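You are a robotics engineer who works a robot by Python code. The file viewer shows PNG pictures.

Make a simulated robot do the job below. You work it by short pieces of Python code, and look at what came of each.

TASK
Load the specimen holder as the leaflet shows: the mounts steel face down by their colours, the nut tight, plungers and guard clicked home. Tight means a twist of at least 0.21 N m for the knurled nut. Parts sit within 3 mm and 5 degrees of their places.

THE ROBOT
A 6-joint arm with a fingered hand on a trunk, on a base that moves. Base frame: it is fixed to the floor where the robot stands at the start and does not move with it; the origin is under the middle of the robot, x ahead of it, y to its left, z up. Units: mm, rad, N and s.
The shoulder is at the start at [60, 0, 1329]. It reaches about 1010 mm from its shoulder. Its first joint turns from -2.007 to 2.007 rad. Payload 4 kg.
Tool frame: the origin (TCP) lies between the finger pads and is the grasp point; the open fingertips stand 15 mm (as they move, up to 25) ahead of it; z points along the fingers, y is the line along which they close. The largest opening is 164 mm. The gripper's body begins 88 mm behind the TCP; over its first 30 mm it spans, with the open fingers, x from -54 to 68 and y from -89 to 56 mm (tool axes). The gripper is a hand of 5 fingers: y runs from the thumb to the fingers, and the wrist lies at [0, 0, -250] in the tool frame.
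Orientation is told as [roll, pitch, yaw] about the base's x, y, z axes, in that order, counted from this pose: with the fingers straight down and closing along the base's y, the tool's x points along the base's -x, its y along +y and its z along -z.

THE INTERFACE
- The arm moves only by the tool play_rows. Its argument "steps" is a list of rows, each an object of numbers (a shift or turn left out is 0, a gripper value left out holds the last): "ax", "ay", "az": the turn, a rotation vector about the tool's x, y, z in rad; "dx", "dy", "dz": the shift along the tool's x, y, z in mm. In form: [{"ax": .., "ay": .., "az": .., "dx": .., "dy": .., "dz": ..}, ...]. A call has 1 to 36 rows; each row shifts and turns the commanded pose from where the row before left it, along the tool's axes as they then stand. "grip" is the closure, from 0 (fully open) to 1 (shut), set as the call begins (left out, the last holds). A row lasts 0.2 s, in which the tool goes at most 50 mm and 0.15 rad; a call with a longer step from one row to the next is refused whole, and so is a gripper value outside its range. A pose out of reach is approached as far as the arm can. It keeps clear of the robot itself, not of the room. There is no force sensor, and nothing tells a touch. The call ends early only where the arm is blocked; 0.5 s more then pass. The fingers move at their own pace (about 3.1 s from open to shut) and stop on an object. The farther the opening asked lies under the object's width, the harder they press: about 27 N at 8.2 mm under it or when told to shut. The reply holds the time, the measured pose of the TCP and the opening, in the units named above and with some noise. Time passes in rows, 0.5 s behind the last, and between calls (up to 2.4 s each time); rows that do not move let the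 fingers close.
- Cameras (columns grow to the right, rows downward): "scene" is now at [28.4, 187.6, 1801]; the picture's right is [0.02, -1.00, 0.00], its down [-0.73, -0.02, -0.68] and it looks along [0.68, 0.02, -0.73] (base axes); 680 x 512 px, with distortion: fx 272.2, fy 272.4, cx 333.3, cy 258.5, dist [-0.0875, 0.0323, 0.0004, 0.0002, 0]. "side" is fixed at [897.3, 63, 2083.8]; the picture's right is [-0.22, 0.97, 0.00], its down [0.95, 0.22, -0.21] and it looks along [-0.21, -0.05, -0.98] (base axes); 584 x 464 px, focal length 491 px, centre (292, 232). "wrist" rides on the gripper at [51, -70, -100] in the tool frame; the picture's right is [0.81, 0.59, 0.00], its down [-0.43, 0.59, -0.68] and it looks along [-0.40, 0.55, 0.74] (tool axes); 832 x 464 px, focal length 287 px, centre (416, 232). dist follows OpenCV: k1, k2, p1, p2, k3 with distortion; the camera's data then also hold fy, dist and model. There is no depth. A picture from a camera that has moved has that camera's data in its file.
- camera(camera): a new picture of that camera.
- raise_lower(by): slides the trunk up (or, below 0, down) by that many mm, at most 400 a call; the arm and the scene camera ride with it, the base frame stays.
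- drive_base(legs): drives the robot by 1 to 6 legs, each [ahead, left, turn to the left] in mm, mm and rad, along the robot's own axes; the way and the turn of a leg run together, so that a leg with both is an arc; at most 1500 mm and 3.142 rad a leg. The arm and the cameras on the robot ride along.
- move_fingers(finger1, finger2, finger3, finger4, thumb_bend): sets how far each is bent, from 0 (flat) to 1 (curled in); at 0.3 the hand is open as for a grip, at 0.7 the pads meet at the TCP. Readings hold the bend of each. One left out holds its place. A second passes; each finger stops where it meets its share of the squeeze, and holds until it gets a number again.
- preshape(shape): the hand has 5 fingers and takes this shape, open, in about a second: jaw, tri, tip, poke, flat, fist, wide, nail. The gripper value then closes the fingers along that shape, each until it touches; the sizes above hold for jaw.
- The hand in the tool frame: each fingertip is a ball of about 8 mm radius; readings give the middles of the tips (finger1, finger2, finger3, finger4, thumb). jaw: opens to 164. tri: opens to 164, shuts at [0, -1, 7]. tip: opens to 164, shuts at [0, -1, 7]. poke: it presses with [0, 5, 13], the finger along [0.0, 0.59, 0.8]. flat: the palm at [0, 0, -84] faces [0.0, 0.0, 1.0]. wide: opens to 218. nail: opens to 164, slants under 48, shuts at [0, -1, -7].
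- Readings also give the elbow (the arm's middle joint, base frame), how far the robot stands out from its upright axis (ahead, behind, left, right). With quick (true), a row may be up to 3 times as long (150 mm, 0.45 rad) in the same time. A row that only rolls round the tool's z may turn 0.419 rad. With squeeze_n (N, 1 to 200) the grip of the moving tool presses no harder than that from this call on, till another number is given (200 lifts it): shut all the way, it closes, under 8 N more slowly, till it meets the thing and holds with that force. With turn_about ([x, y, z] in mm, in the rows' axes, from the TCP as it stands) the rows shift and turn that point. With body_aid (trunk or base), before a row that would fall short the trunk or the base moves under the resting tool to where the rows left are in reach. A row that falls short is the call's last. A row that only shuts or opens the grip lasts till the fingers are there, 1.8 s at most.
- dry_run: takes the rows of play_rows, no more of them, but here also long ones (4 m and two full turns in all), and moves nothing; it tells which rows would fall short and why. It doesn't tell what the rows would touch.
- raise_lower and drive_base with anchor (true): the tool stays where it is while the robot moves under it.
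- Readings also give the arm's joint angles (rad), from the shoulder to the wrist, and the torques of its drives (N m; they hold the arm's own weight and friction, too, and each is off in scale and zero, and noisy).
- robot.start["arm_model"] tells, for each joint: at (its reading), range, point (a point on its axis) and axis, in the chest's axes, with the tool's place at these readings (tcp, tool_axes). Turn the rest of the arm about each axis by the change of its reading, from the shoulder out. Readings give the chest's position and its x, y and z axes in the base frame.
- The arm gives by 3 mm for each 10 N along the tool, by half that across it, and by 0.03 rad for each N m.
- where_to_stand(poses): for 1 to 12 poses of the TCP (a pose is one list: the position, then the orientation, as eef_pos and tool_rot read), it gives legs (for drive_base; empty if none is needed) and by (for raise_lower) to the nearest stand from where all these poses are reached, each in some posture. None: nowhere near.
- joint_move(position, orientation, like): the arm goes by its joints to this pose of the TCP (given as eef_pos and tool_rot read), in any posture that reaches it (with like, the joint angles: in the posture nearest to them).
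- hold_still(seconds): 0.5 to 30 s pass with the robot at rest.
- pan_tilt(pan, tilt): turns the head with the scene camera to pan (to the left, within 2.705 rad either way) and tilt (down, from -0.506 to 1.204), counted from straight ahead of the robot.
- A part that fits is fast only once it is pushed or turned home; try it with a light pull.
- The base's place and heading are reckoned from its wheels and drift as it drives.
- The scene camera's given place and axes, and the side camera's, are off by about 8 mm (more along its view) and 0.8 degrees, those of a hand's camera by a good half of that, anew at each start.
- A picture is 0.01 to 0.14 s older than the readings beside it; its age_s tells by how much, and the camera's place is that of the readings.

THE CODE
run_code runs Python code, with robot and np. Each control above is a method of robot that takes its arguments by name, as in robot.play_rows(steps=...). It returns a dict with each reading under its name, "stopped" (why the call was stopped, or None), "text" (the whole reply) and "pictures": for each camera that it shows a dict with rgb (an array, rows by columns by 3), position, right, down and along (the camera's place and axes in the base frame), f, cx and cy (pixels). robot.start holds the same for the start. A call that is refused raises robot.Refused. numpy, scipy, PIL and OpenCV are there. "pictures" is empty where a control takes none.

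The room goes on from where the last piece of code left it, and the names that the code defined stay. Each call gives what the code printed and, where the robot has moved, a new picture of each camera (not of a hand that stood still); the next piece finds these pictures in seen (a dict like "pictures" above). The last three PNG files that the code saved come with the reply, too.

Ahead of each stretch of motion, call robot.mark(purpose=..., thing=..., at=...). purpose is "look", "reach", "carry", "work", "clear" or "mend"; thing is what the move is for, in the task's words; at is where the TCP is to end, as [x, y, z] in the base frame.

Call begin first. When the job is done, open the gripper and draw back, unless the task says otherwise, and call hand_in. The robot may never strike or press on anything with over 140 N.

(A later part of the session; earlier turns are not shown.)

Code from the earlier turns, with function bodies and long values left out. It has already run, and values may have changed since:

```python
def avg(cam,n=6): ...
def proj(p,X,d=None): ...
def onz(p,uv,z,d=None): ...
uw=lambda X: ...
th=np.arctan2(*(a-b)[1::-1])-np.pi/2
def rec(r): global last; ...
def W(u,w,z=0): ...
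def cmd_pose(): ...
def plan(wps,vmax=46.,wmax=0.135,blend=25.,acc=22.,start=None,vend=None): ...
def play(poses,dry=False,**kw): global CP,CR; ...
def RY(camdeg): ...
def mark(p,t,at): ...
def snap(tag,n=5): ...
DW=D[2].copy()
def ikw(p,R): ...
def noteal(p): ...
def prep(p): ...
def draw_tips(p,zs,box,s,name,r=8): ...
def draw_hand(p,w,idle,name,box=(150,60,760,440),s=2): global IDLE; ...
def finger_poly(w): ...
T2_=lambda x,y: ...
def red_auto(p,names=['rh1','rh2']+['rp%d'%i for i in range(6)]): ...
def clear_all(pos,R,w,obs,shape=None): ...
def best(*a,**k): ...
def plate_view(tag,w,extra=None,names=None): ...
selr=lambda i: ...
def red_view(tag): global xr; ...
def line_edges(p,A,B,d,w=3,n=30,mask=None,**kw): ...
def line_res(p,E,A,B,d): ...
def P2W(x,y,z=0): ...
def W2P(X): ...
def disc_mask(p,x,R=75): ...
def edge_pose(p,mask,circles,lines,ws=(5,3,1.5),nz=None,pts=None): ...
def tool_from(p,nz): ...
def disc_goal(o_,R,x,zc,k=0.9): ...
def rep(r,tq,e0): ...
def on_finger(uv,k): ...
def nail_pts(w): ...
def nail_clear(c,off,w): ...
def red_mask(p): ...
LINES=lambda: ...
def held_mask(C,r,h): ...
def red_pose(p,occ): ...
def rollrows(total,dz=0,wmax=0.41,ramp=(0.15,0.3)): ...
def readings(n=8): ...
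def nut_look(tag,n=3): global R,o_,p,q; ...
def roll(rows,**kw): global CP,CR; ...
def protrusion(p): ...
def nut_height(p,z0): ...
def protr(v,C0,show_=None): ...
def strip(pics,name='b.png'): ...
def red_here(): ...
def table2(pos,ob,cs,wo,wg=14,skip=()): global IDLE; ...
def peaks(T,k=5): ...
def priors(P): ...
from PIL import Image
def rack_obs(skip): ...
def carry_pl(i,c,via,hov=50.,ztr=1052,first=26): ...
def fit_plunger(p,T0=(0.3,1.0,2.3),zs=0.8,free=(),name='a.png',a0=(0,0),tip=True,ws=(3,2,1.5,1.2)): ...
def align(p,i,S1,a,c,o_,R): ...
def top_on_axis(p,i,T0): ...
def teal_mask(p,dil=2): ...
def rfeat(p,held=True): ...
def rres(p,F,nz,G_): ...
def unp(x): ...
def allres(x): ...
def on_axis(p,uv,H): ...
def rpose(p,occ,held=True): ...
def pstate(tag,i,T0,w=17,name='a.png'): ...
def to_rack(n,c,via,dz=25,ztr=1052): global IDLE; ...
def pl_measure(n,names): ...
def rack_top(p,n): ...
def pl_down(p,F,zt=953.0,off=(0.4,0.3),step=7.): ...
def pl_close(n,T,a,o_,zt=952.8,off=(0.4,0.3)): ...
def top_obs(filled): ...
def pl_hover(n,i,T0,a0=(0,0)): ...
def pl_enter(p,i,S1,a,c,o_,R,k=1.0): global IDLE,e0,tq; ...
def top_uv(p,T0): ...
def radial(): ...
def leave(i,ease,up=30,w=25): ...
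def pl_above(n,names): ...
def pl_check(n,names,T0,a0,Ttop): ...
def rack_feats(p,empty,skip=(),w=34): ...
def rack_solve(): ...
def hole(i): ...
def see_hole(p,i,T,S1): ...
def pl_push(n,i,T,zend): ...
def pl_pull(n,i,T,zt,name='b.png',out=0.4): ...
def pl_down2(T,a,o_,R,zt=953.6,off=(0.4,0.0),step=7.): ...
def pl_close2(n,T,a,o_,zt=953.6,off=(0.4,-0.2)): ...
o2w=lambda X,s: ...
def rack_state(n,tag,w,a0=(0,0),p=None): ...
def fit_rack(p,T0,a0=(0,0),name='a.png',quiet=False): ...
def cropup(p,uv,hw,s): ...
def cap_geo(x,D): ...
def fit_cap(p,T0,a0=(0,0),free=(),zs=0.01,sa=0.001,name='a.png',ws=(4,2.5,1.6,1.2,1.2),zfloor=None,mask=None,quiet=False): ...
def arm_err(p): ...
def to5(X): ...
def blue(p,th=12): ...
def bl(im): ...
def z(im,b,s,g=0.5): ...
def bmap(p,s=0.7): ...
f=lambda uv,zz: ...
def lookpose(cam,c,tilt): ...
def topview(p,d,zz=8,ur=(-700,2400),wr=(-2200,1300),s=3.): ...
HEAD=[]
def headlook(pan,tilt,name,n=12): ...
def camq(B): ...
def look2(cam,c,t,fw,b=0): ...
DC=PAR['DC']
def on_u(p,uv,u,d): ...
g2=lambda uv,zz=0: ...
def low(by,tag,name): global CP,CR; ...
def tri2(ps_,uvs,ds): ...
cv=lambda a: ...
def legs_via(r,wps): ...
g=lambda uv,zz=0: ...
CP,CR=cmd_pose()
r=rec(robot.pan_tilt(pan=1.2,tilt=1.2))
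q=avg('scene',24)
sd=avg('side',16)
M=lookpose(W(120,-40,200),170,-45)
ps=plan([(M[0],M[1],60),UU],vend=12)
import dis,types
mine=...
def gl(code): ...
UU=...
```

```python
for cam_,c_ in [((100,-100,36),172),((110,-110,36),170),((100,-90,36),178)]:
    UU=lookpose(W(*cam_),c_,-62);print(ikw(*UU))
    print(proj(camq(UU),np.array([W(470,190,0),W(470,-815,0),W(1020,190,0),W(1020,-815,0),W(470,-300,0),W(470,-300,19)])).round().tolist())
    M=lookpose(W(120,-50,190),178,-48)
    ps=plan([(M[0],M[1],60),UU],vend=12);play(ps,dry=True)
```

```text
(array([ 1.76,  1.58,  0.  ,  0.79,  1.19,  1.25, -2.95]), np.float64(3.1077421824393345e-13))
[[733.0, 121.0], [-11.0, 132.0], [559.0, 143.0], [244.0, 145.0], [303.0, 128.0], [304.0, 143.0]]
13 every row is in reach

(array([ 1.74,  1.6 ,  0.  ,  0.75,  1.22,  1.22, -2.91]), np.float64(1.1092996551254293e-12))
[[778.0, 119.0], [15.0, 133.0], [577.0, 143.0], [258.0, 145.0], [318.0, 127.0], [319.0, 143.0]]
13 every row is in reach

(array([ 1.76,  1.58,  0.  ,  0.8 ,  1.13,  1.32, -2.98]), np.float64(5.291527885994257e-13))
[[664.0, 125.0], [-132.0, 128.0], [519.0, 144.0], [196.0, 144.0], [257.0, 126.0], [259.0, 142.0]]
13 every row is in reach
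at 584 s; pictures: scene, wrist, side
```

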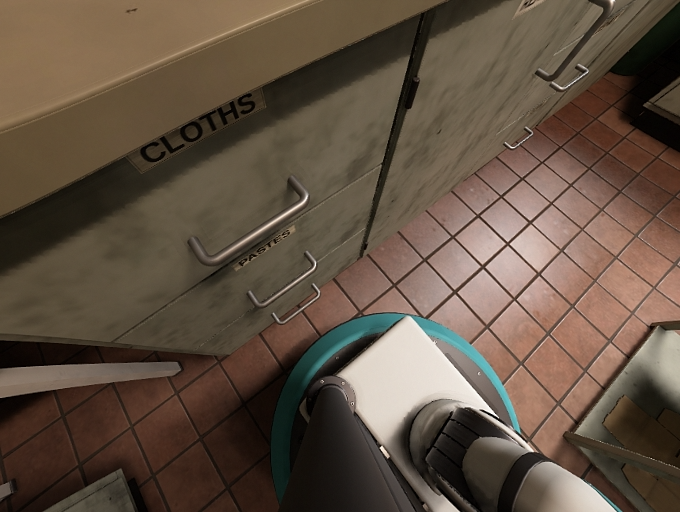

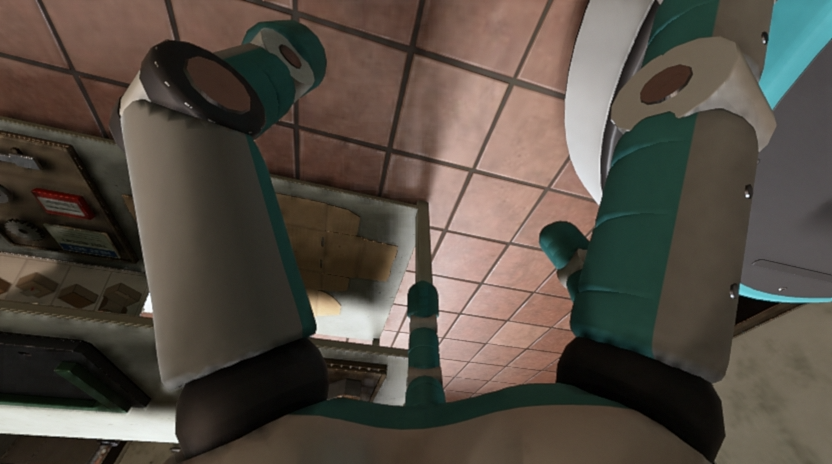

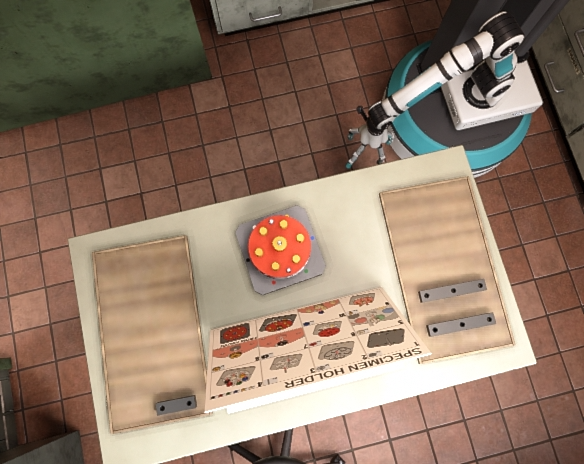

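```python
UU=lookpose(W(110,-110,36),170,-62);M=lookpose(W(120,-50,190),178,-48)
mark('mend','guard',UU[0])
r=rec(robot.preshape(shape='fist'));print(r['fingertips'])
ps=plan([(M[0],M[1],60),UU],vend=12);r=play(ps)
pa=snap('search13',16);print(uw(pa['position']),r['joint torques'])
im=z(pa['rgb'].astype(float),(0,90,832,190),4,0.4)
Image.fromarray(np.vstack([im[:,:1664],im[:,1664:]])).save('a.png')
```

```text
[[-15.6, -16.4, -17.4], [4.0, -12.6, -14.1], [6.2, 9.2, -8.5], [4.6, 0.9, -8.8], [0.2, 18.6, -28.6]]
t 589.7 cmd [271.25 -11.02  65.52] err [ 0.05 -0.48 -0.62] rot err mrad [ 4.64  3.28 -0.01] w 0.1
search13 213 cam in cmd [ 50.16 -70.99 -99.72] rot [-0.2  -2.82  5.1 ]
[ 109.88 -111.26   35.6 ] [1.5, -28.52, 1.14, -9.43, 0.92, 0.84, -0.01]
at 590 s; pictures: scene, wrist, side, a.png
```

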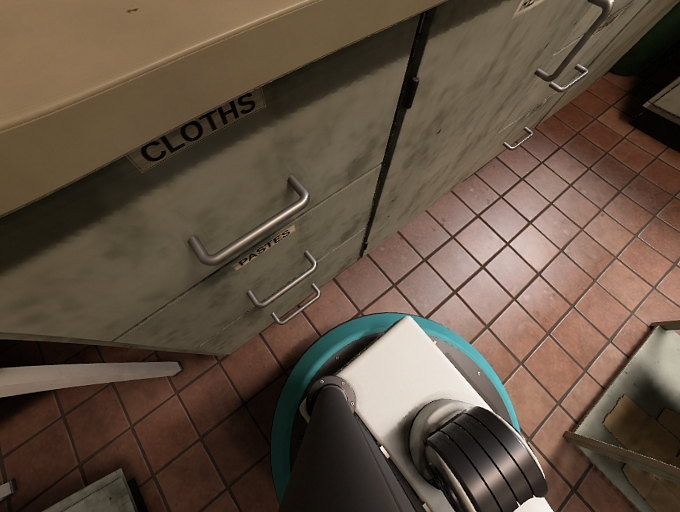

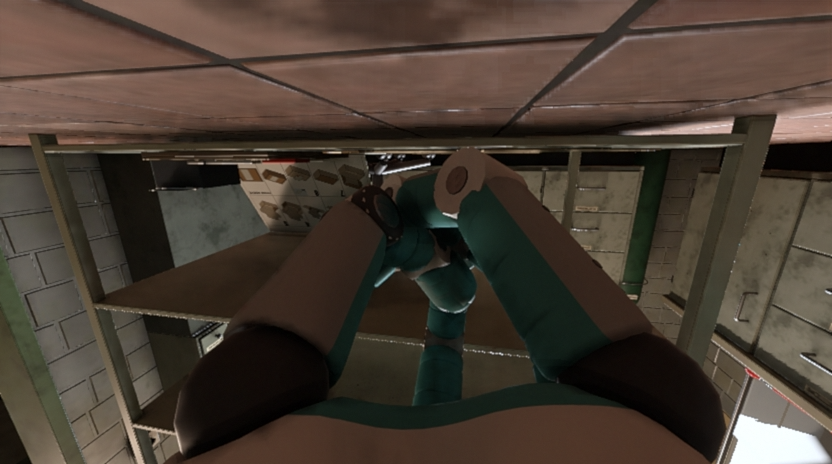

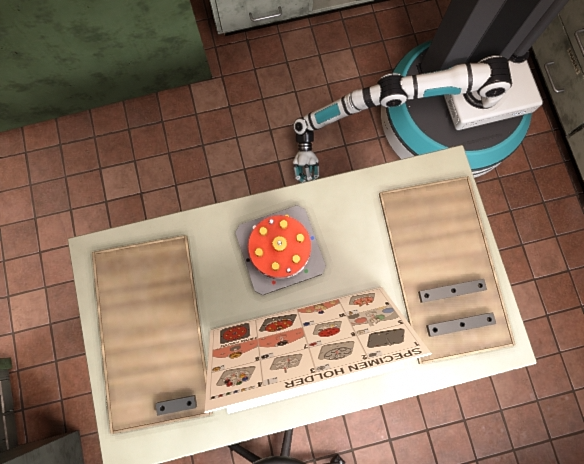

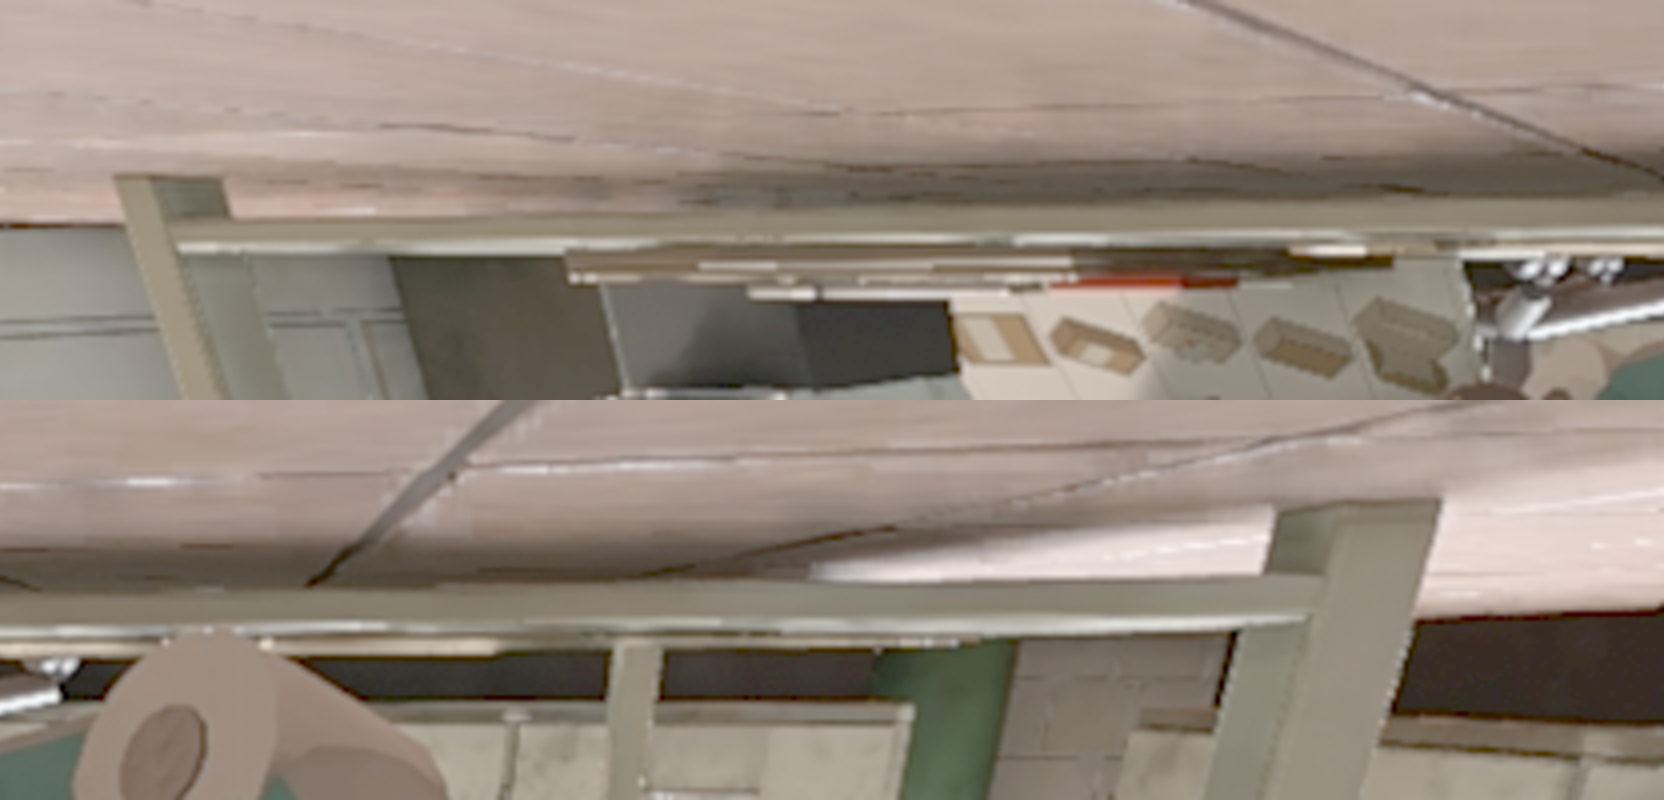

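```python
F=uw(onz(pa,np.array([416+1345/4,90+(505-400)/4]),0,DW));print('leg foot',F)
for row in (577,615): print(on_u(pa,(416+1320/4,90+(row-400)/4),474,DW))
print(on_u(pa,(416+1345/4,90+(505-400)/4),470,DW))
for uv_ in ((200,218),(200,243),(150,177)): print(on_u(pa,(uv_[0]/4,90+uv_[1]/4),474,DW))
hq=HEAD[8];g=lambda uv,zz=0:uw(onz(hq,np.array(uv)/2.2,zz,DC)).round()
print('sink legs',g((737,927)),g((630,788)),g((845,830)),'rear counter corner',g((613,778),800),g((470,572),800),'left counter corner',g((757,935),800),'rim',g((735,808),860),g((562,600),860))
print(uw(np.r_[last['robot x, y, heading'][:2],0]))
```

```text
leg foot [501.92 184.11   0.  ]
[474. 162.  20.]
[474. 164.  29.]
[470. 160.   3.]
[ 474. -767.   18.]
[ 474. -771.   28.]
[ 474. -786.    3.]
sink legs [-357. 1081.    0.] [-858. 1071.   -0.] [-357. 1489.    0.] rear counter corner [-533.  936.  800.] [-1144.   934.   800.] left counter corner [-202.  970.  800.] rim [-348. 1047.  860.] [-886. 1042.  860.]
[ 66.55 565.79   0.  ]
at 590 s; pictures: none, as the robot has not moved
```

```python
T=(W(390,500,520),RY(180))
M1=lookpose(W(130,30,330),178,-30)
ps=plan([(M1[0],M1[1],120),(W(290,320,510),RY(180),100),T]);play(ps,dry=True)
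print([uw(a).round().tolist() for a,b in ps])
```

```text
21 would fall short: row 15, 16, 17, 18, 19, 20, 21 (row 15: the arm would meet the robot's body; short by 38.0 mm and 0.052 rad; the last pose is in reach with the trunk moved by 400.0 mm; with body_aid the robot looks for a place from which the rows are in reach)

[[238.0, -124.0, 77.0], [240.0, -103.0, 106.0], [243.0, -78.0, 142.0], [246.0, -52.0, 178.0], [249.0, -26.0, 213.0], [252.0, 2.0, 247.0], [256.0, 31.0, 280.0], [259.0, 63.0, 310.0], [263.0, 96.0, 339.0], [267.0, 130.0, 366.0], [272.0, 165.0, 392.0], [276.0, 200.0, 419.0], [280.0, 235.0, 445.0], [285.0, 270.0, 470.0], [295.0, 308.0, 490.0], [309.0, 347.0, 505.0], [327.0, 386.0, 513.0], [348.0, 425.0, 516.0], [370.0, 463.0, 518.0], [385.0, 491.0, 519.0], [390.0, 500.0, 520.0]]
at 590 s; pictures: scene, wrist, side
```

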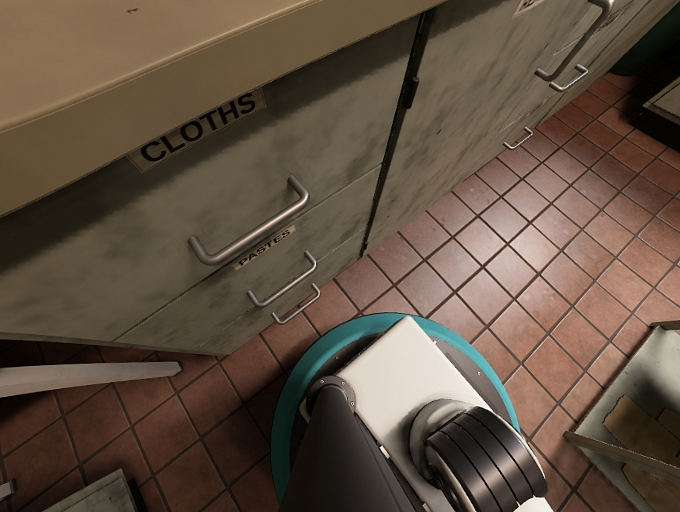

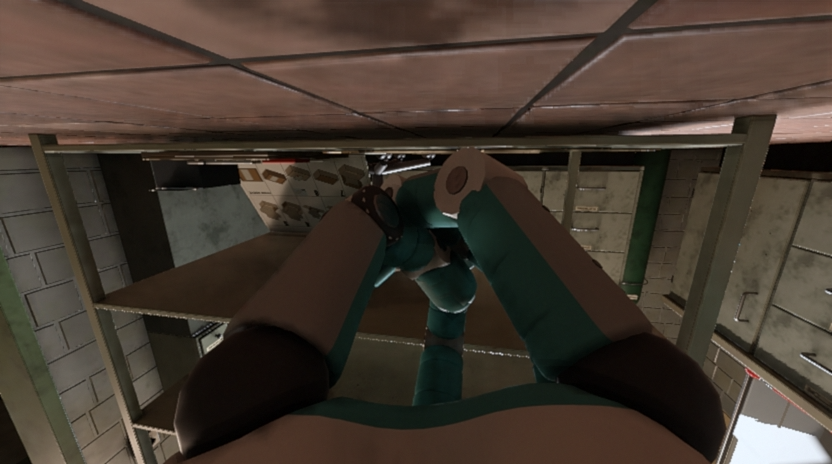

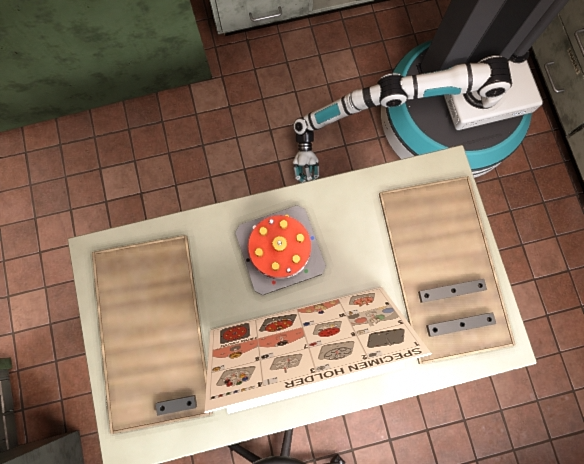

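```python
bx=uw(np.r_[last['robot x, y, heading'][:2],0])
A=lookpose(W(bx[0]+440*np.cos(np.radians(-72)),bx[1]+440*np.sin(np.radians(-72)),400),108,-20)
M1=lookpose(W(150,0,230),160,-40)
ps=plan([(M1[0],M1[1],100),A]);play(ps,dry=True)
print([uw(a).round().tolist() for a,b in ps],ikw(*A))
```

```text
13 every row is in reach

[[240.0, -125.0, 78.0], [248.0, -106.0, 109.0], [257.0, -83.0, 146.0], [263.0, -60.0, 184.0], [264.0, -41.0, 214.0], [263.0, -30.0, 232.0], [260.0, -18.0, 250.0], [257.0, -7.0, 267.0], [252.0, 4.0, 284.0], [247.0, 15.0, 302.0], [243.0, 27.0, 319.0], [239.0, 35.0, 332.0], [238.0, 37.0, 336.0]] (array([ 1.39,  0.27,  0.  ,  2.05,  0.09,  0.48, -0.82]), np.float64(3.8091773551057616e-13))
at 590 s; pictures: scene, wrist, side
```

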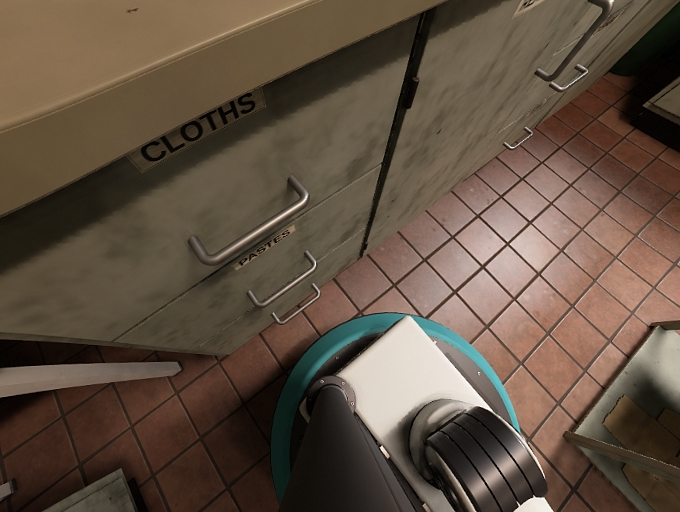

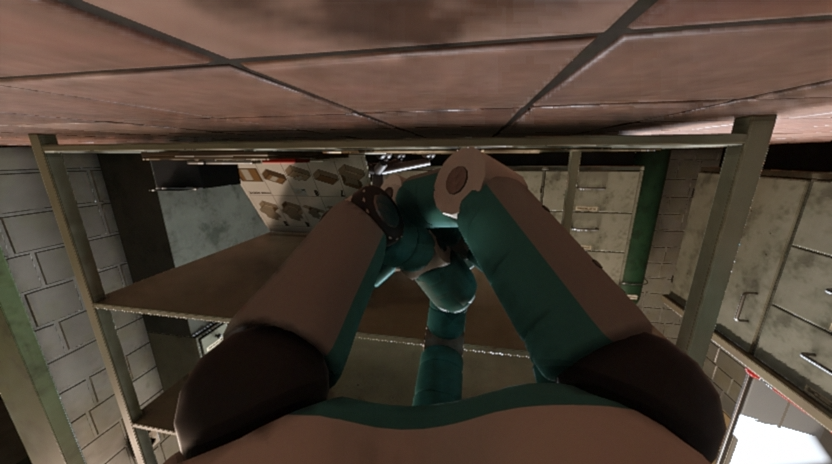

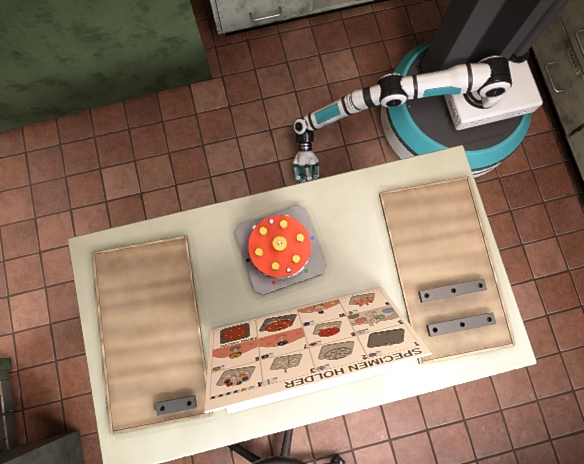

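```python
mark('mend','guard',W(-250,780,336))
r=play(ps)
r=rec(robot.pan_tilt(pan=-0.6,tilt=0.8));print(r['head pan, tilt'])
lg=legs_via(last,[(140,430,th-np.radians(108))]);print(lg)
r=rec(robot.drive_base(legs=lg));CP,CR=cmd_pose();print(uw(np.r_[r['robot x, y, heading'][:2],0]),np.degrees(r['robot x, y, heading'][2]-th),uw(CP))
pa=snap('search14',12);print([b for b in blue(pa,3) if b[2][2]>b[2][1]+6])
Image.fromarray(z(pa['rgb'].astype(float),(0,0,832,464),2,0.42)).save('a.png')
q=avg('scene',12);HEAD.append(q)
Image.fromarray(z(q['rgb'].astype(float),(0,0,680,512),2.3,0.42)).save('b.png')
```

```text
t 593.0 cmd [195.62 141.   335.65] err [-0.32 -1.    0.85] rot err mrad [3.83 5.38 0.11] w 0.1
[-0.599, 0.801]
[[178.52690694844716, -25.070506162946586, -1.8990933827039922]]
[139.73 432.98   0.  ] -106.1611846207631 [-415.59  419.74  335.8 ]
search14 214 cam in cmd [  51.48  -70.15 -100.73] rot [ 1.6  -3.93  0.99]
[]
at 601 s; pictures: scene, wrist, side, a.png, b.png
```

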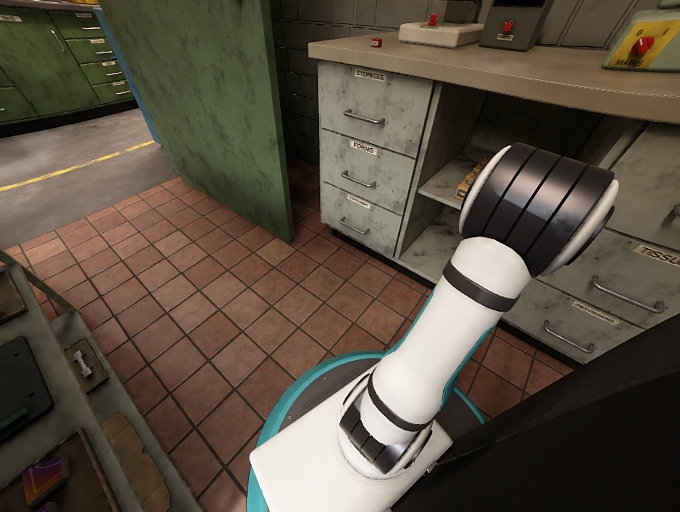

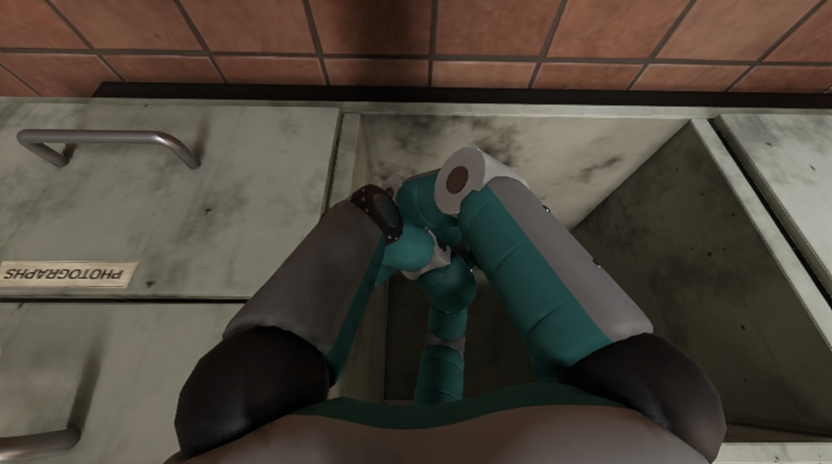

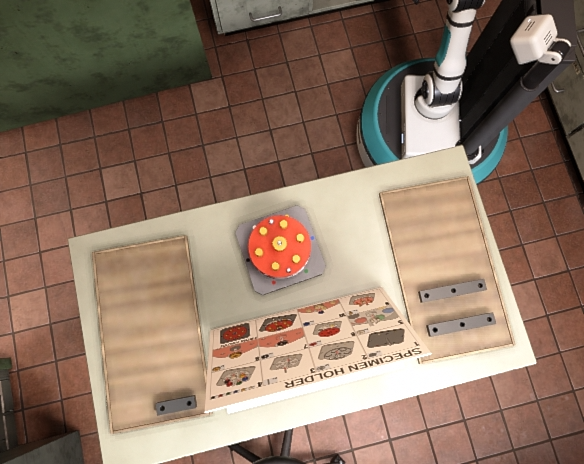

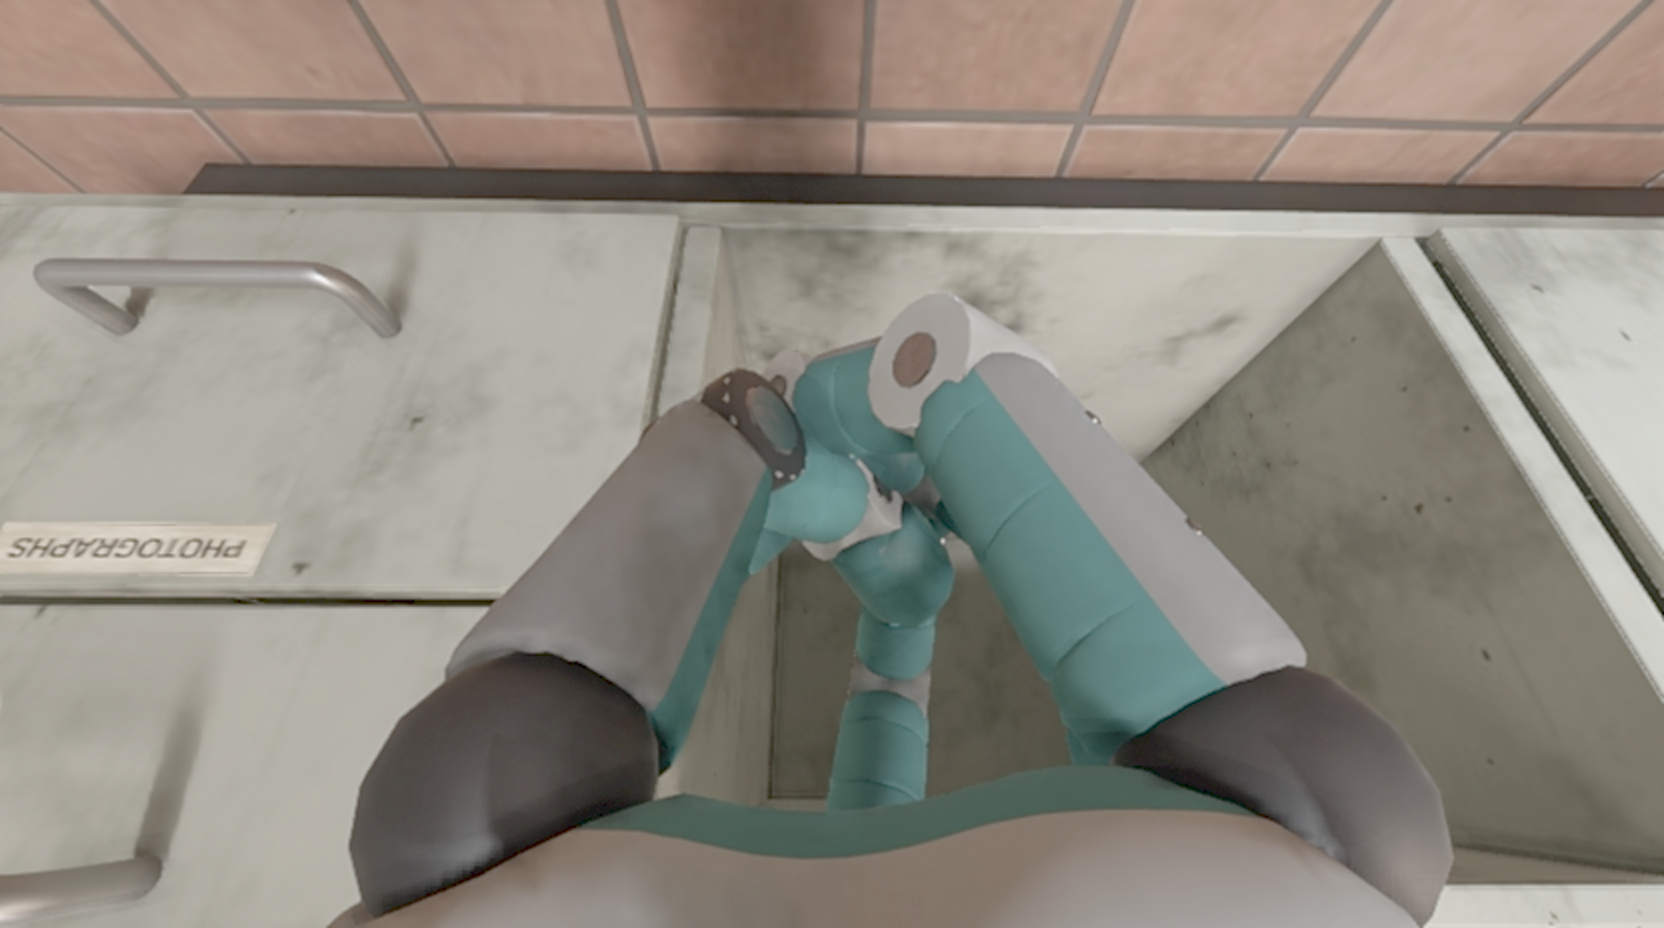

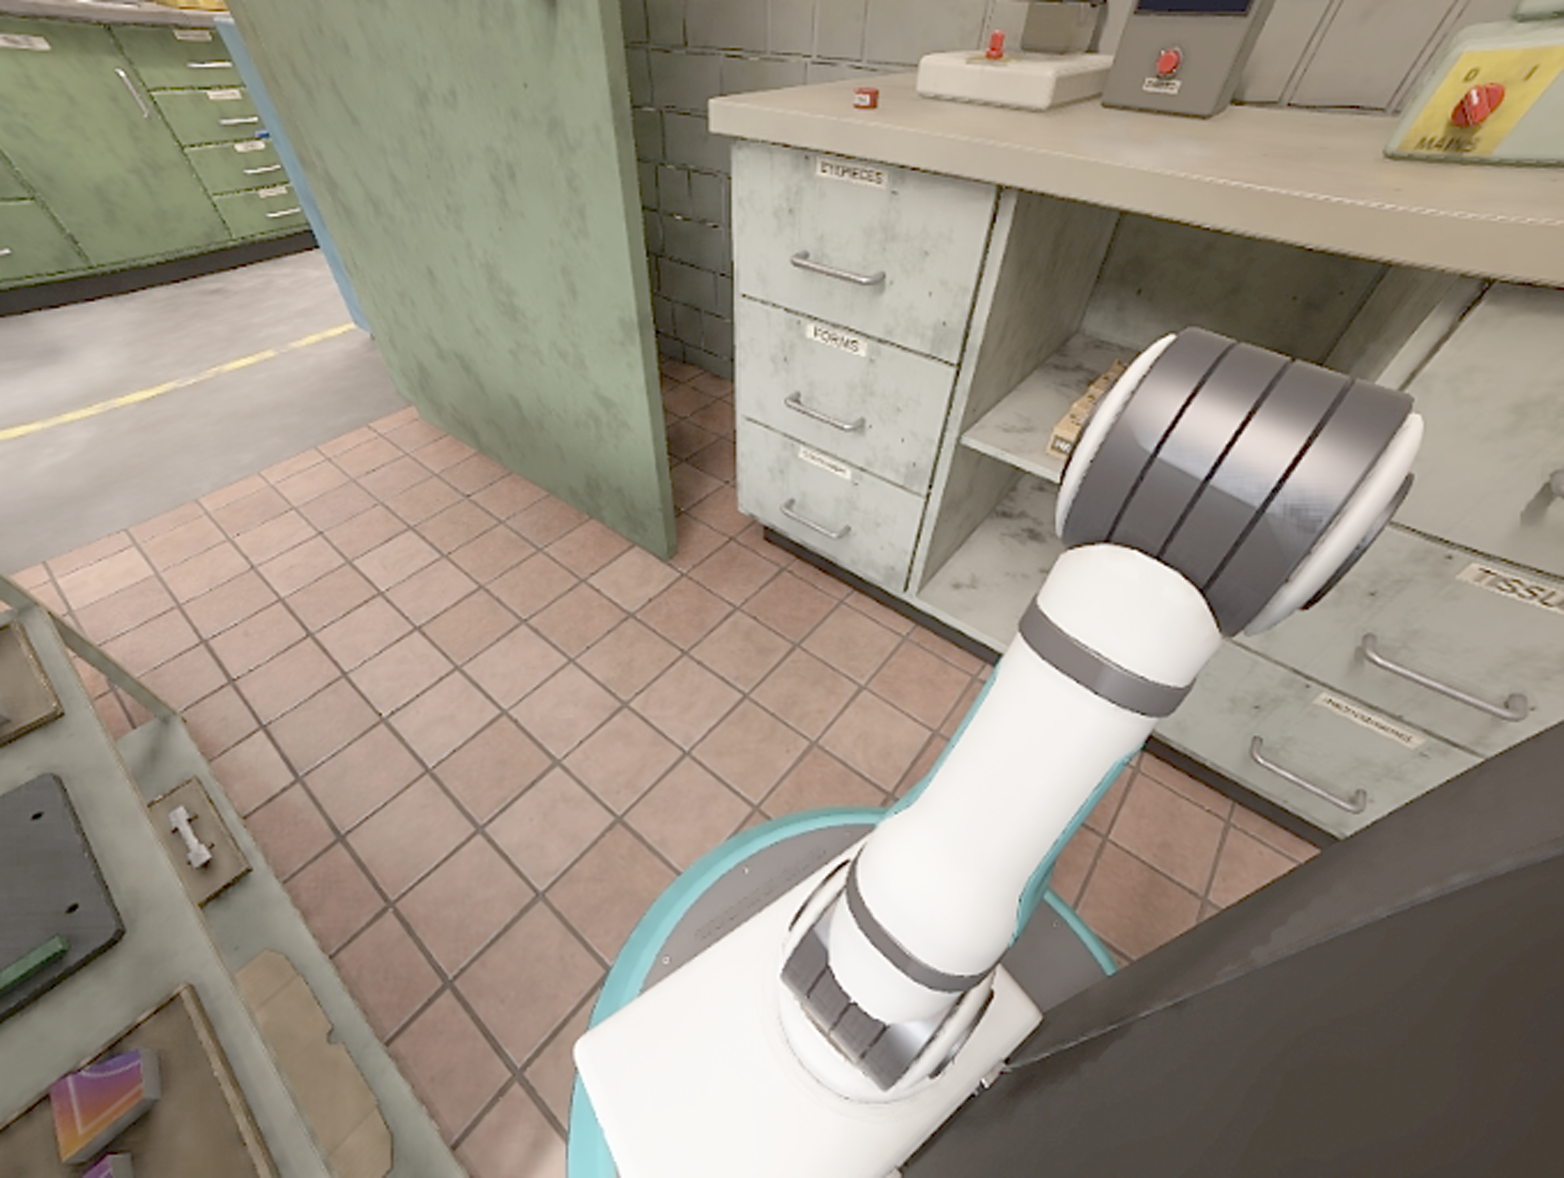

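```python
lg=legs_via(last,[(40,310,th-np.radians(167))]);print(lg)
r=rec(robot.drive_base(legs=lg));CP,CR=cmd_pose();print(uw(np.r_[r['robot x, y, heading'][:2],0]),np.degrees(r['robot x, y, heading'][2]-th),uw(CP))
pa=snap('search15',12);print([b for b in blue(pa,3) if b[2][2]>b[2][1]+6],uw(pa['position']))
Image.fromarray(z(pa['rgb'].astype(float),(0,0,832,464),2,0.42)).save('a.png')
```

```text
[[164.59645013544826, 21.78844468339839, -1.0618376413806465]]
[ 37.15 306.38   0.  ] -166.7228235660911 [-246.4   785.03  335.81]
search15 215 cam in cmd [  49.52  -69.22 -101.94] rot [-0.73 -2.76  0.86]
[] [-187.34  686.88  403.  ]
at 604 s; pictures: scene, wrist, side, a.png
```

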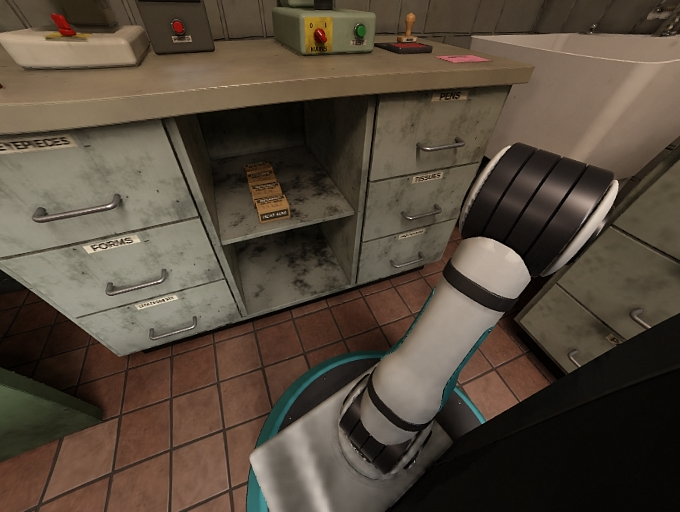

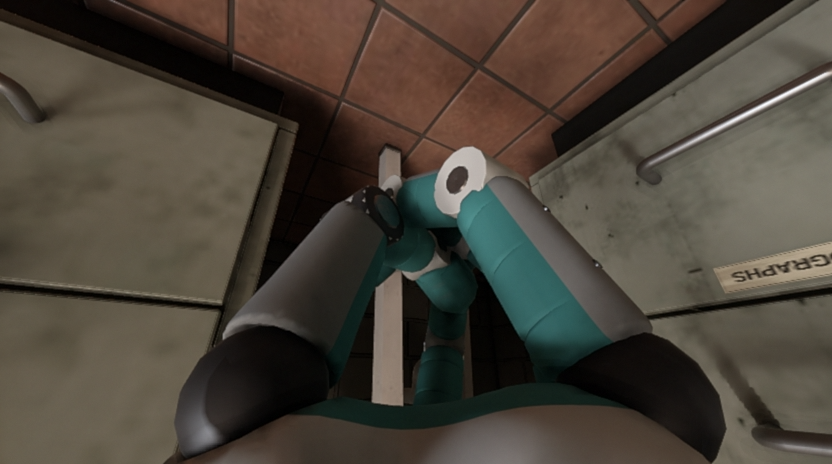

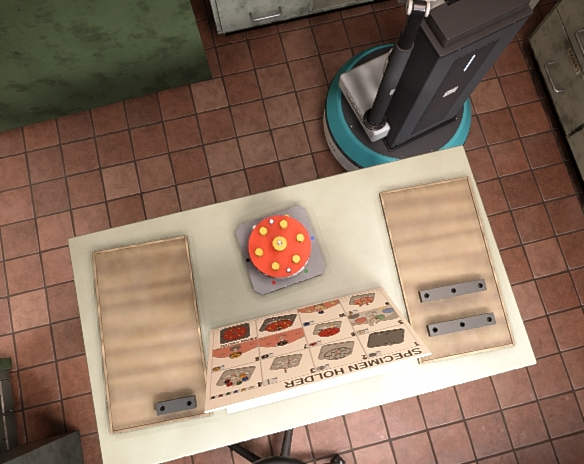

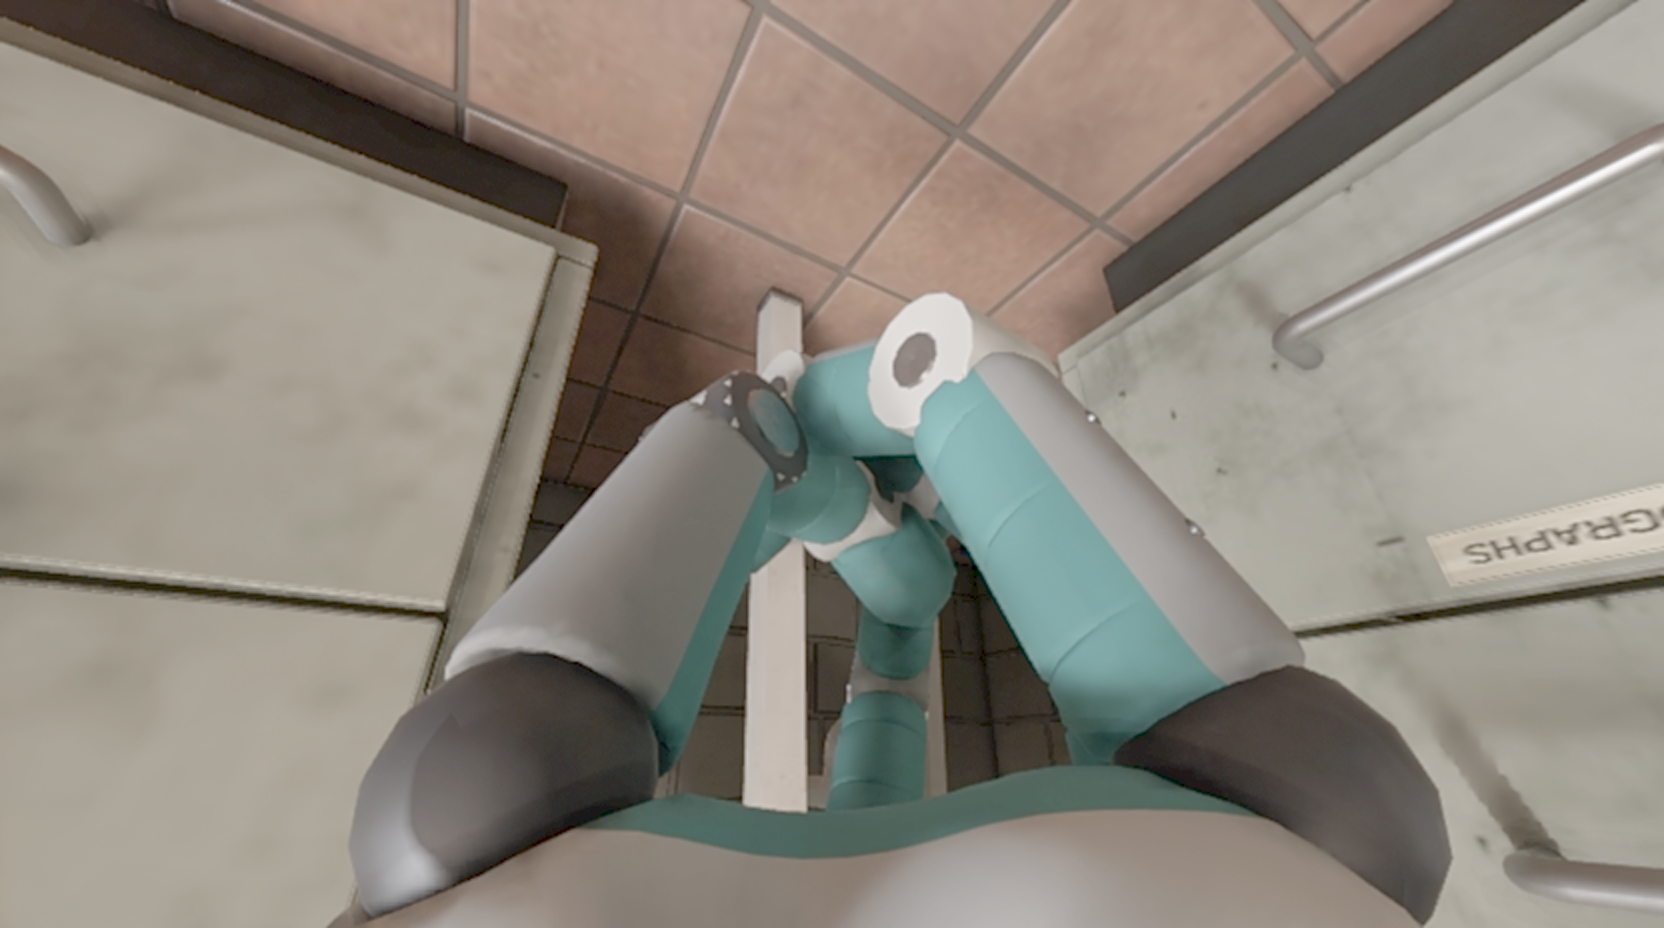

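```python
chest=np.array(last['chest position']);CA=np.array(last['chest axes']).T
S_=lookpose(W(-262,835,320),307,-50);print(uw(S_[0]),ikw(*S_))
print(proj(camq(S_),np.array([W(-200,1540,0),W(-700,1540,0),W(-1150,1540,0),W(-1150,950,0),W(-400,1100,0)])).round().tolist())
ps=plan([S_]);play(ps,dry=True);print([np.round(ikw(*a)[0],2).tolist() for a in ps])
```

```text
[-341.6   940.65  322.07] (array([ 1.41,  0.61,  0.  ,  1.8 ,  2.12,  0.22, -2.92]), np.float64(3.424174249174747e-13))
[[149.0, 38.0], [390.0, 105.0], [492.0, 133.0], [717.0, 67.0], [365.0, -112.0]]
6 every row is in reach

[[1.39, 0.29, 0.0, 2.03, 0.12, 0.44, -0.86], [1.39, 0.35, 0.0, 1.99, 0.25, 0.32, -1.0], [1.4, 0.42, 0.0, 1.94, 0.61, 0.2, -1.38], [1.4, 0.51, 0.0, 1.88, 1.45, 0.15, -2.24], [1.41, 0.58, 0.0, 1.82, 2.0, 0.2, -2.8], [1.41, 0.61, 0.0, 1.8, 2.12, 0.22, -2.92]]
at 604 s; pictures: scene, wrist, side
```

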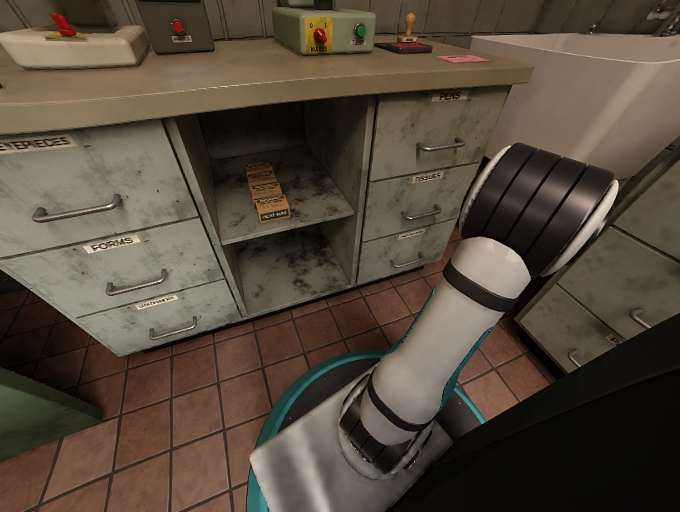

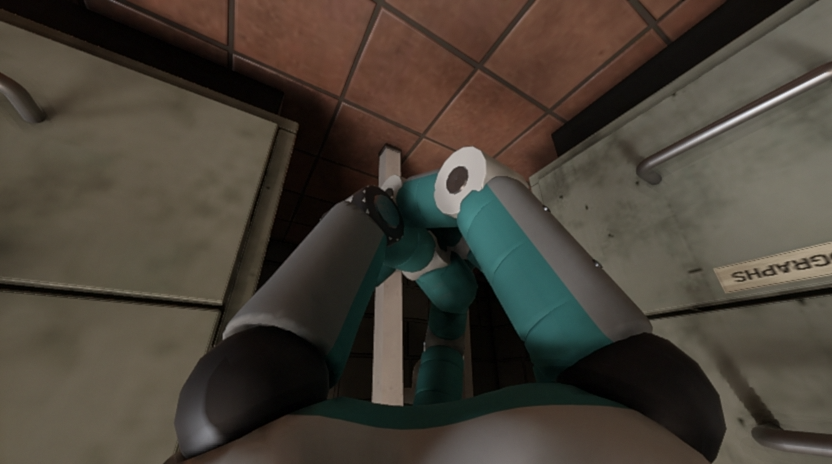

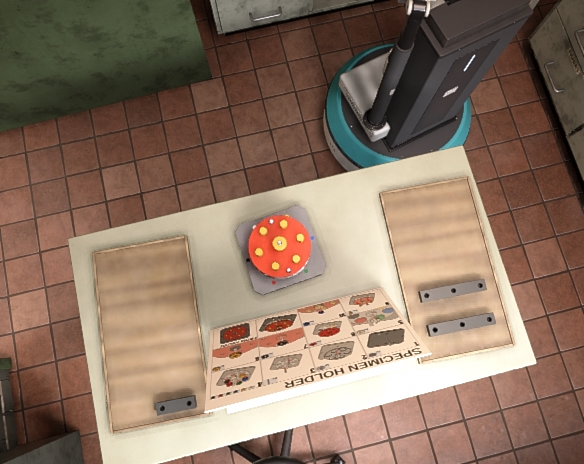

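```python
for cam_,c_,t_ in [((-255,845,400),300,-43),((-255,850,410),298,-42)]:
    S_=lookpose(W(*cam_),c_,t_);print(uw(S_[0]),uw(S_[0]-250*S_[1][:,2]),ikw(*S_))
    print(proj(camq(S_),np.array([W(-200,1540,0),W(-700,1540,0),W(-1150,1540,0),W(-1150,950,0),W(-400,1100,0)])).round().tolist())
ps=plan([S_]);Q_=np.array([ikw(*a)[0] for a in ps]);print(Q_.round(2))
if np.abs(Q_[:,4]).max()<1:
    r=play(ps);pa=snap('search16',24);print([b for b in blue(pa,1) if b[2][2]>b[2][1]+2],uw(pa['position']))
    Image.fromarray(z(pa['rgb'].astype(float),(100,0,780,260),2.4,0.33)).save('a.png')
```

```text
[-320.76  958.92  385.93] [-235.51  811.27  568.77] (array([ 1.41,  0.52,  0.  ,  1.68,  0.41,  0.22, -1.13]), np.float64(4.0628666046171723e-13))
[[228.0, 62.0], [429.0, 118.0], [530.0, 146.0], [782.0, 50.0], [414.0, -104.0]]
[-316.62  965.91  393.64] [-238.09  818.21  579.42] (array([ 1.41,  0.52,  0.  ,  1.64,  0.25,  0.25, -0.94]), np.float64(3.4259833373164627e-13))
[[243.0, 67.0], [439.0, 120.0], [542.0, 147.0], [808.0, 41.0], [425.0, -105.0]]
[[ 1.39  0.28  0.    2.02  0.09  0.47 -0.82]
 [ 1.4   0.32  0.    1.96  0.11  0.43 -0.84]
 [ 1.4   0.36  0.    1.89  0.14  0.39 -0.86]
 [ 1.4   0.41  0.    1.81  0.17  0.34 -0.88]
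 [ 1.41  0.47  0.    1.73  0.21  0.3  -0.91]
 [ 1.41  0.51  0.    1.66  0.24  0.26 -0.93]
 [ 1.41  0.52  0.    1.64  0.25  0.25 -0.94]]
t 606.8 cmd [-718.92  718.6   393.64] err [-0.28 -0.6  -0.34] rot err mrad [ 1.25  1.57 -1.97] w 0.1
search16 216 cam in cmd [  52.1   -69.83 -100.05] rot [-1.72 -3.23 -0.77]
[([515.0, 141.6], 25, [5.0, 6.0, 12.0]), ([196.8, 441.2], 244, [109.0, 108.0, 112.0])] [-255.67  849.17  409.7 ]
at 607 s; pictures: scene, wrist, side, a.png
```

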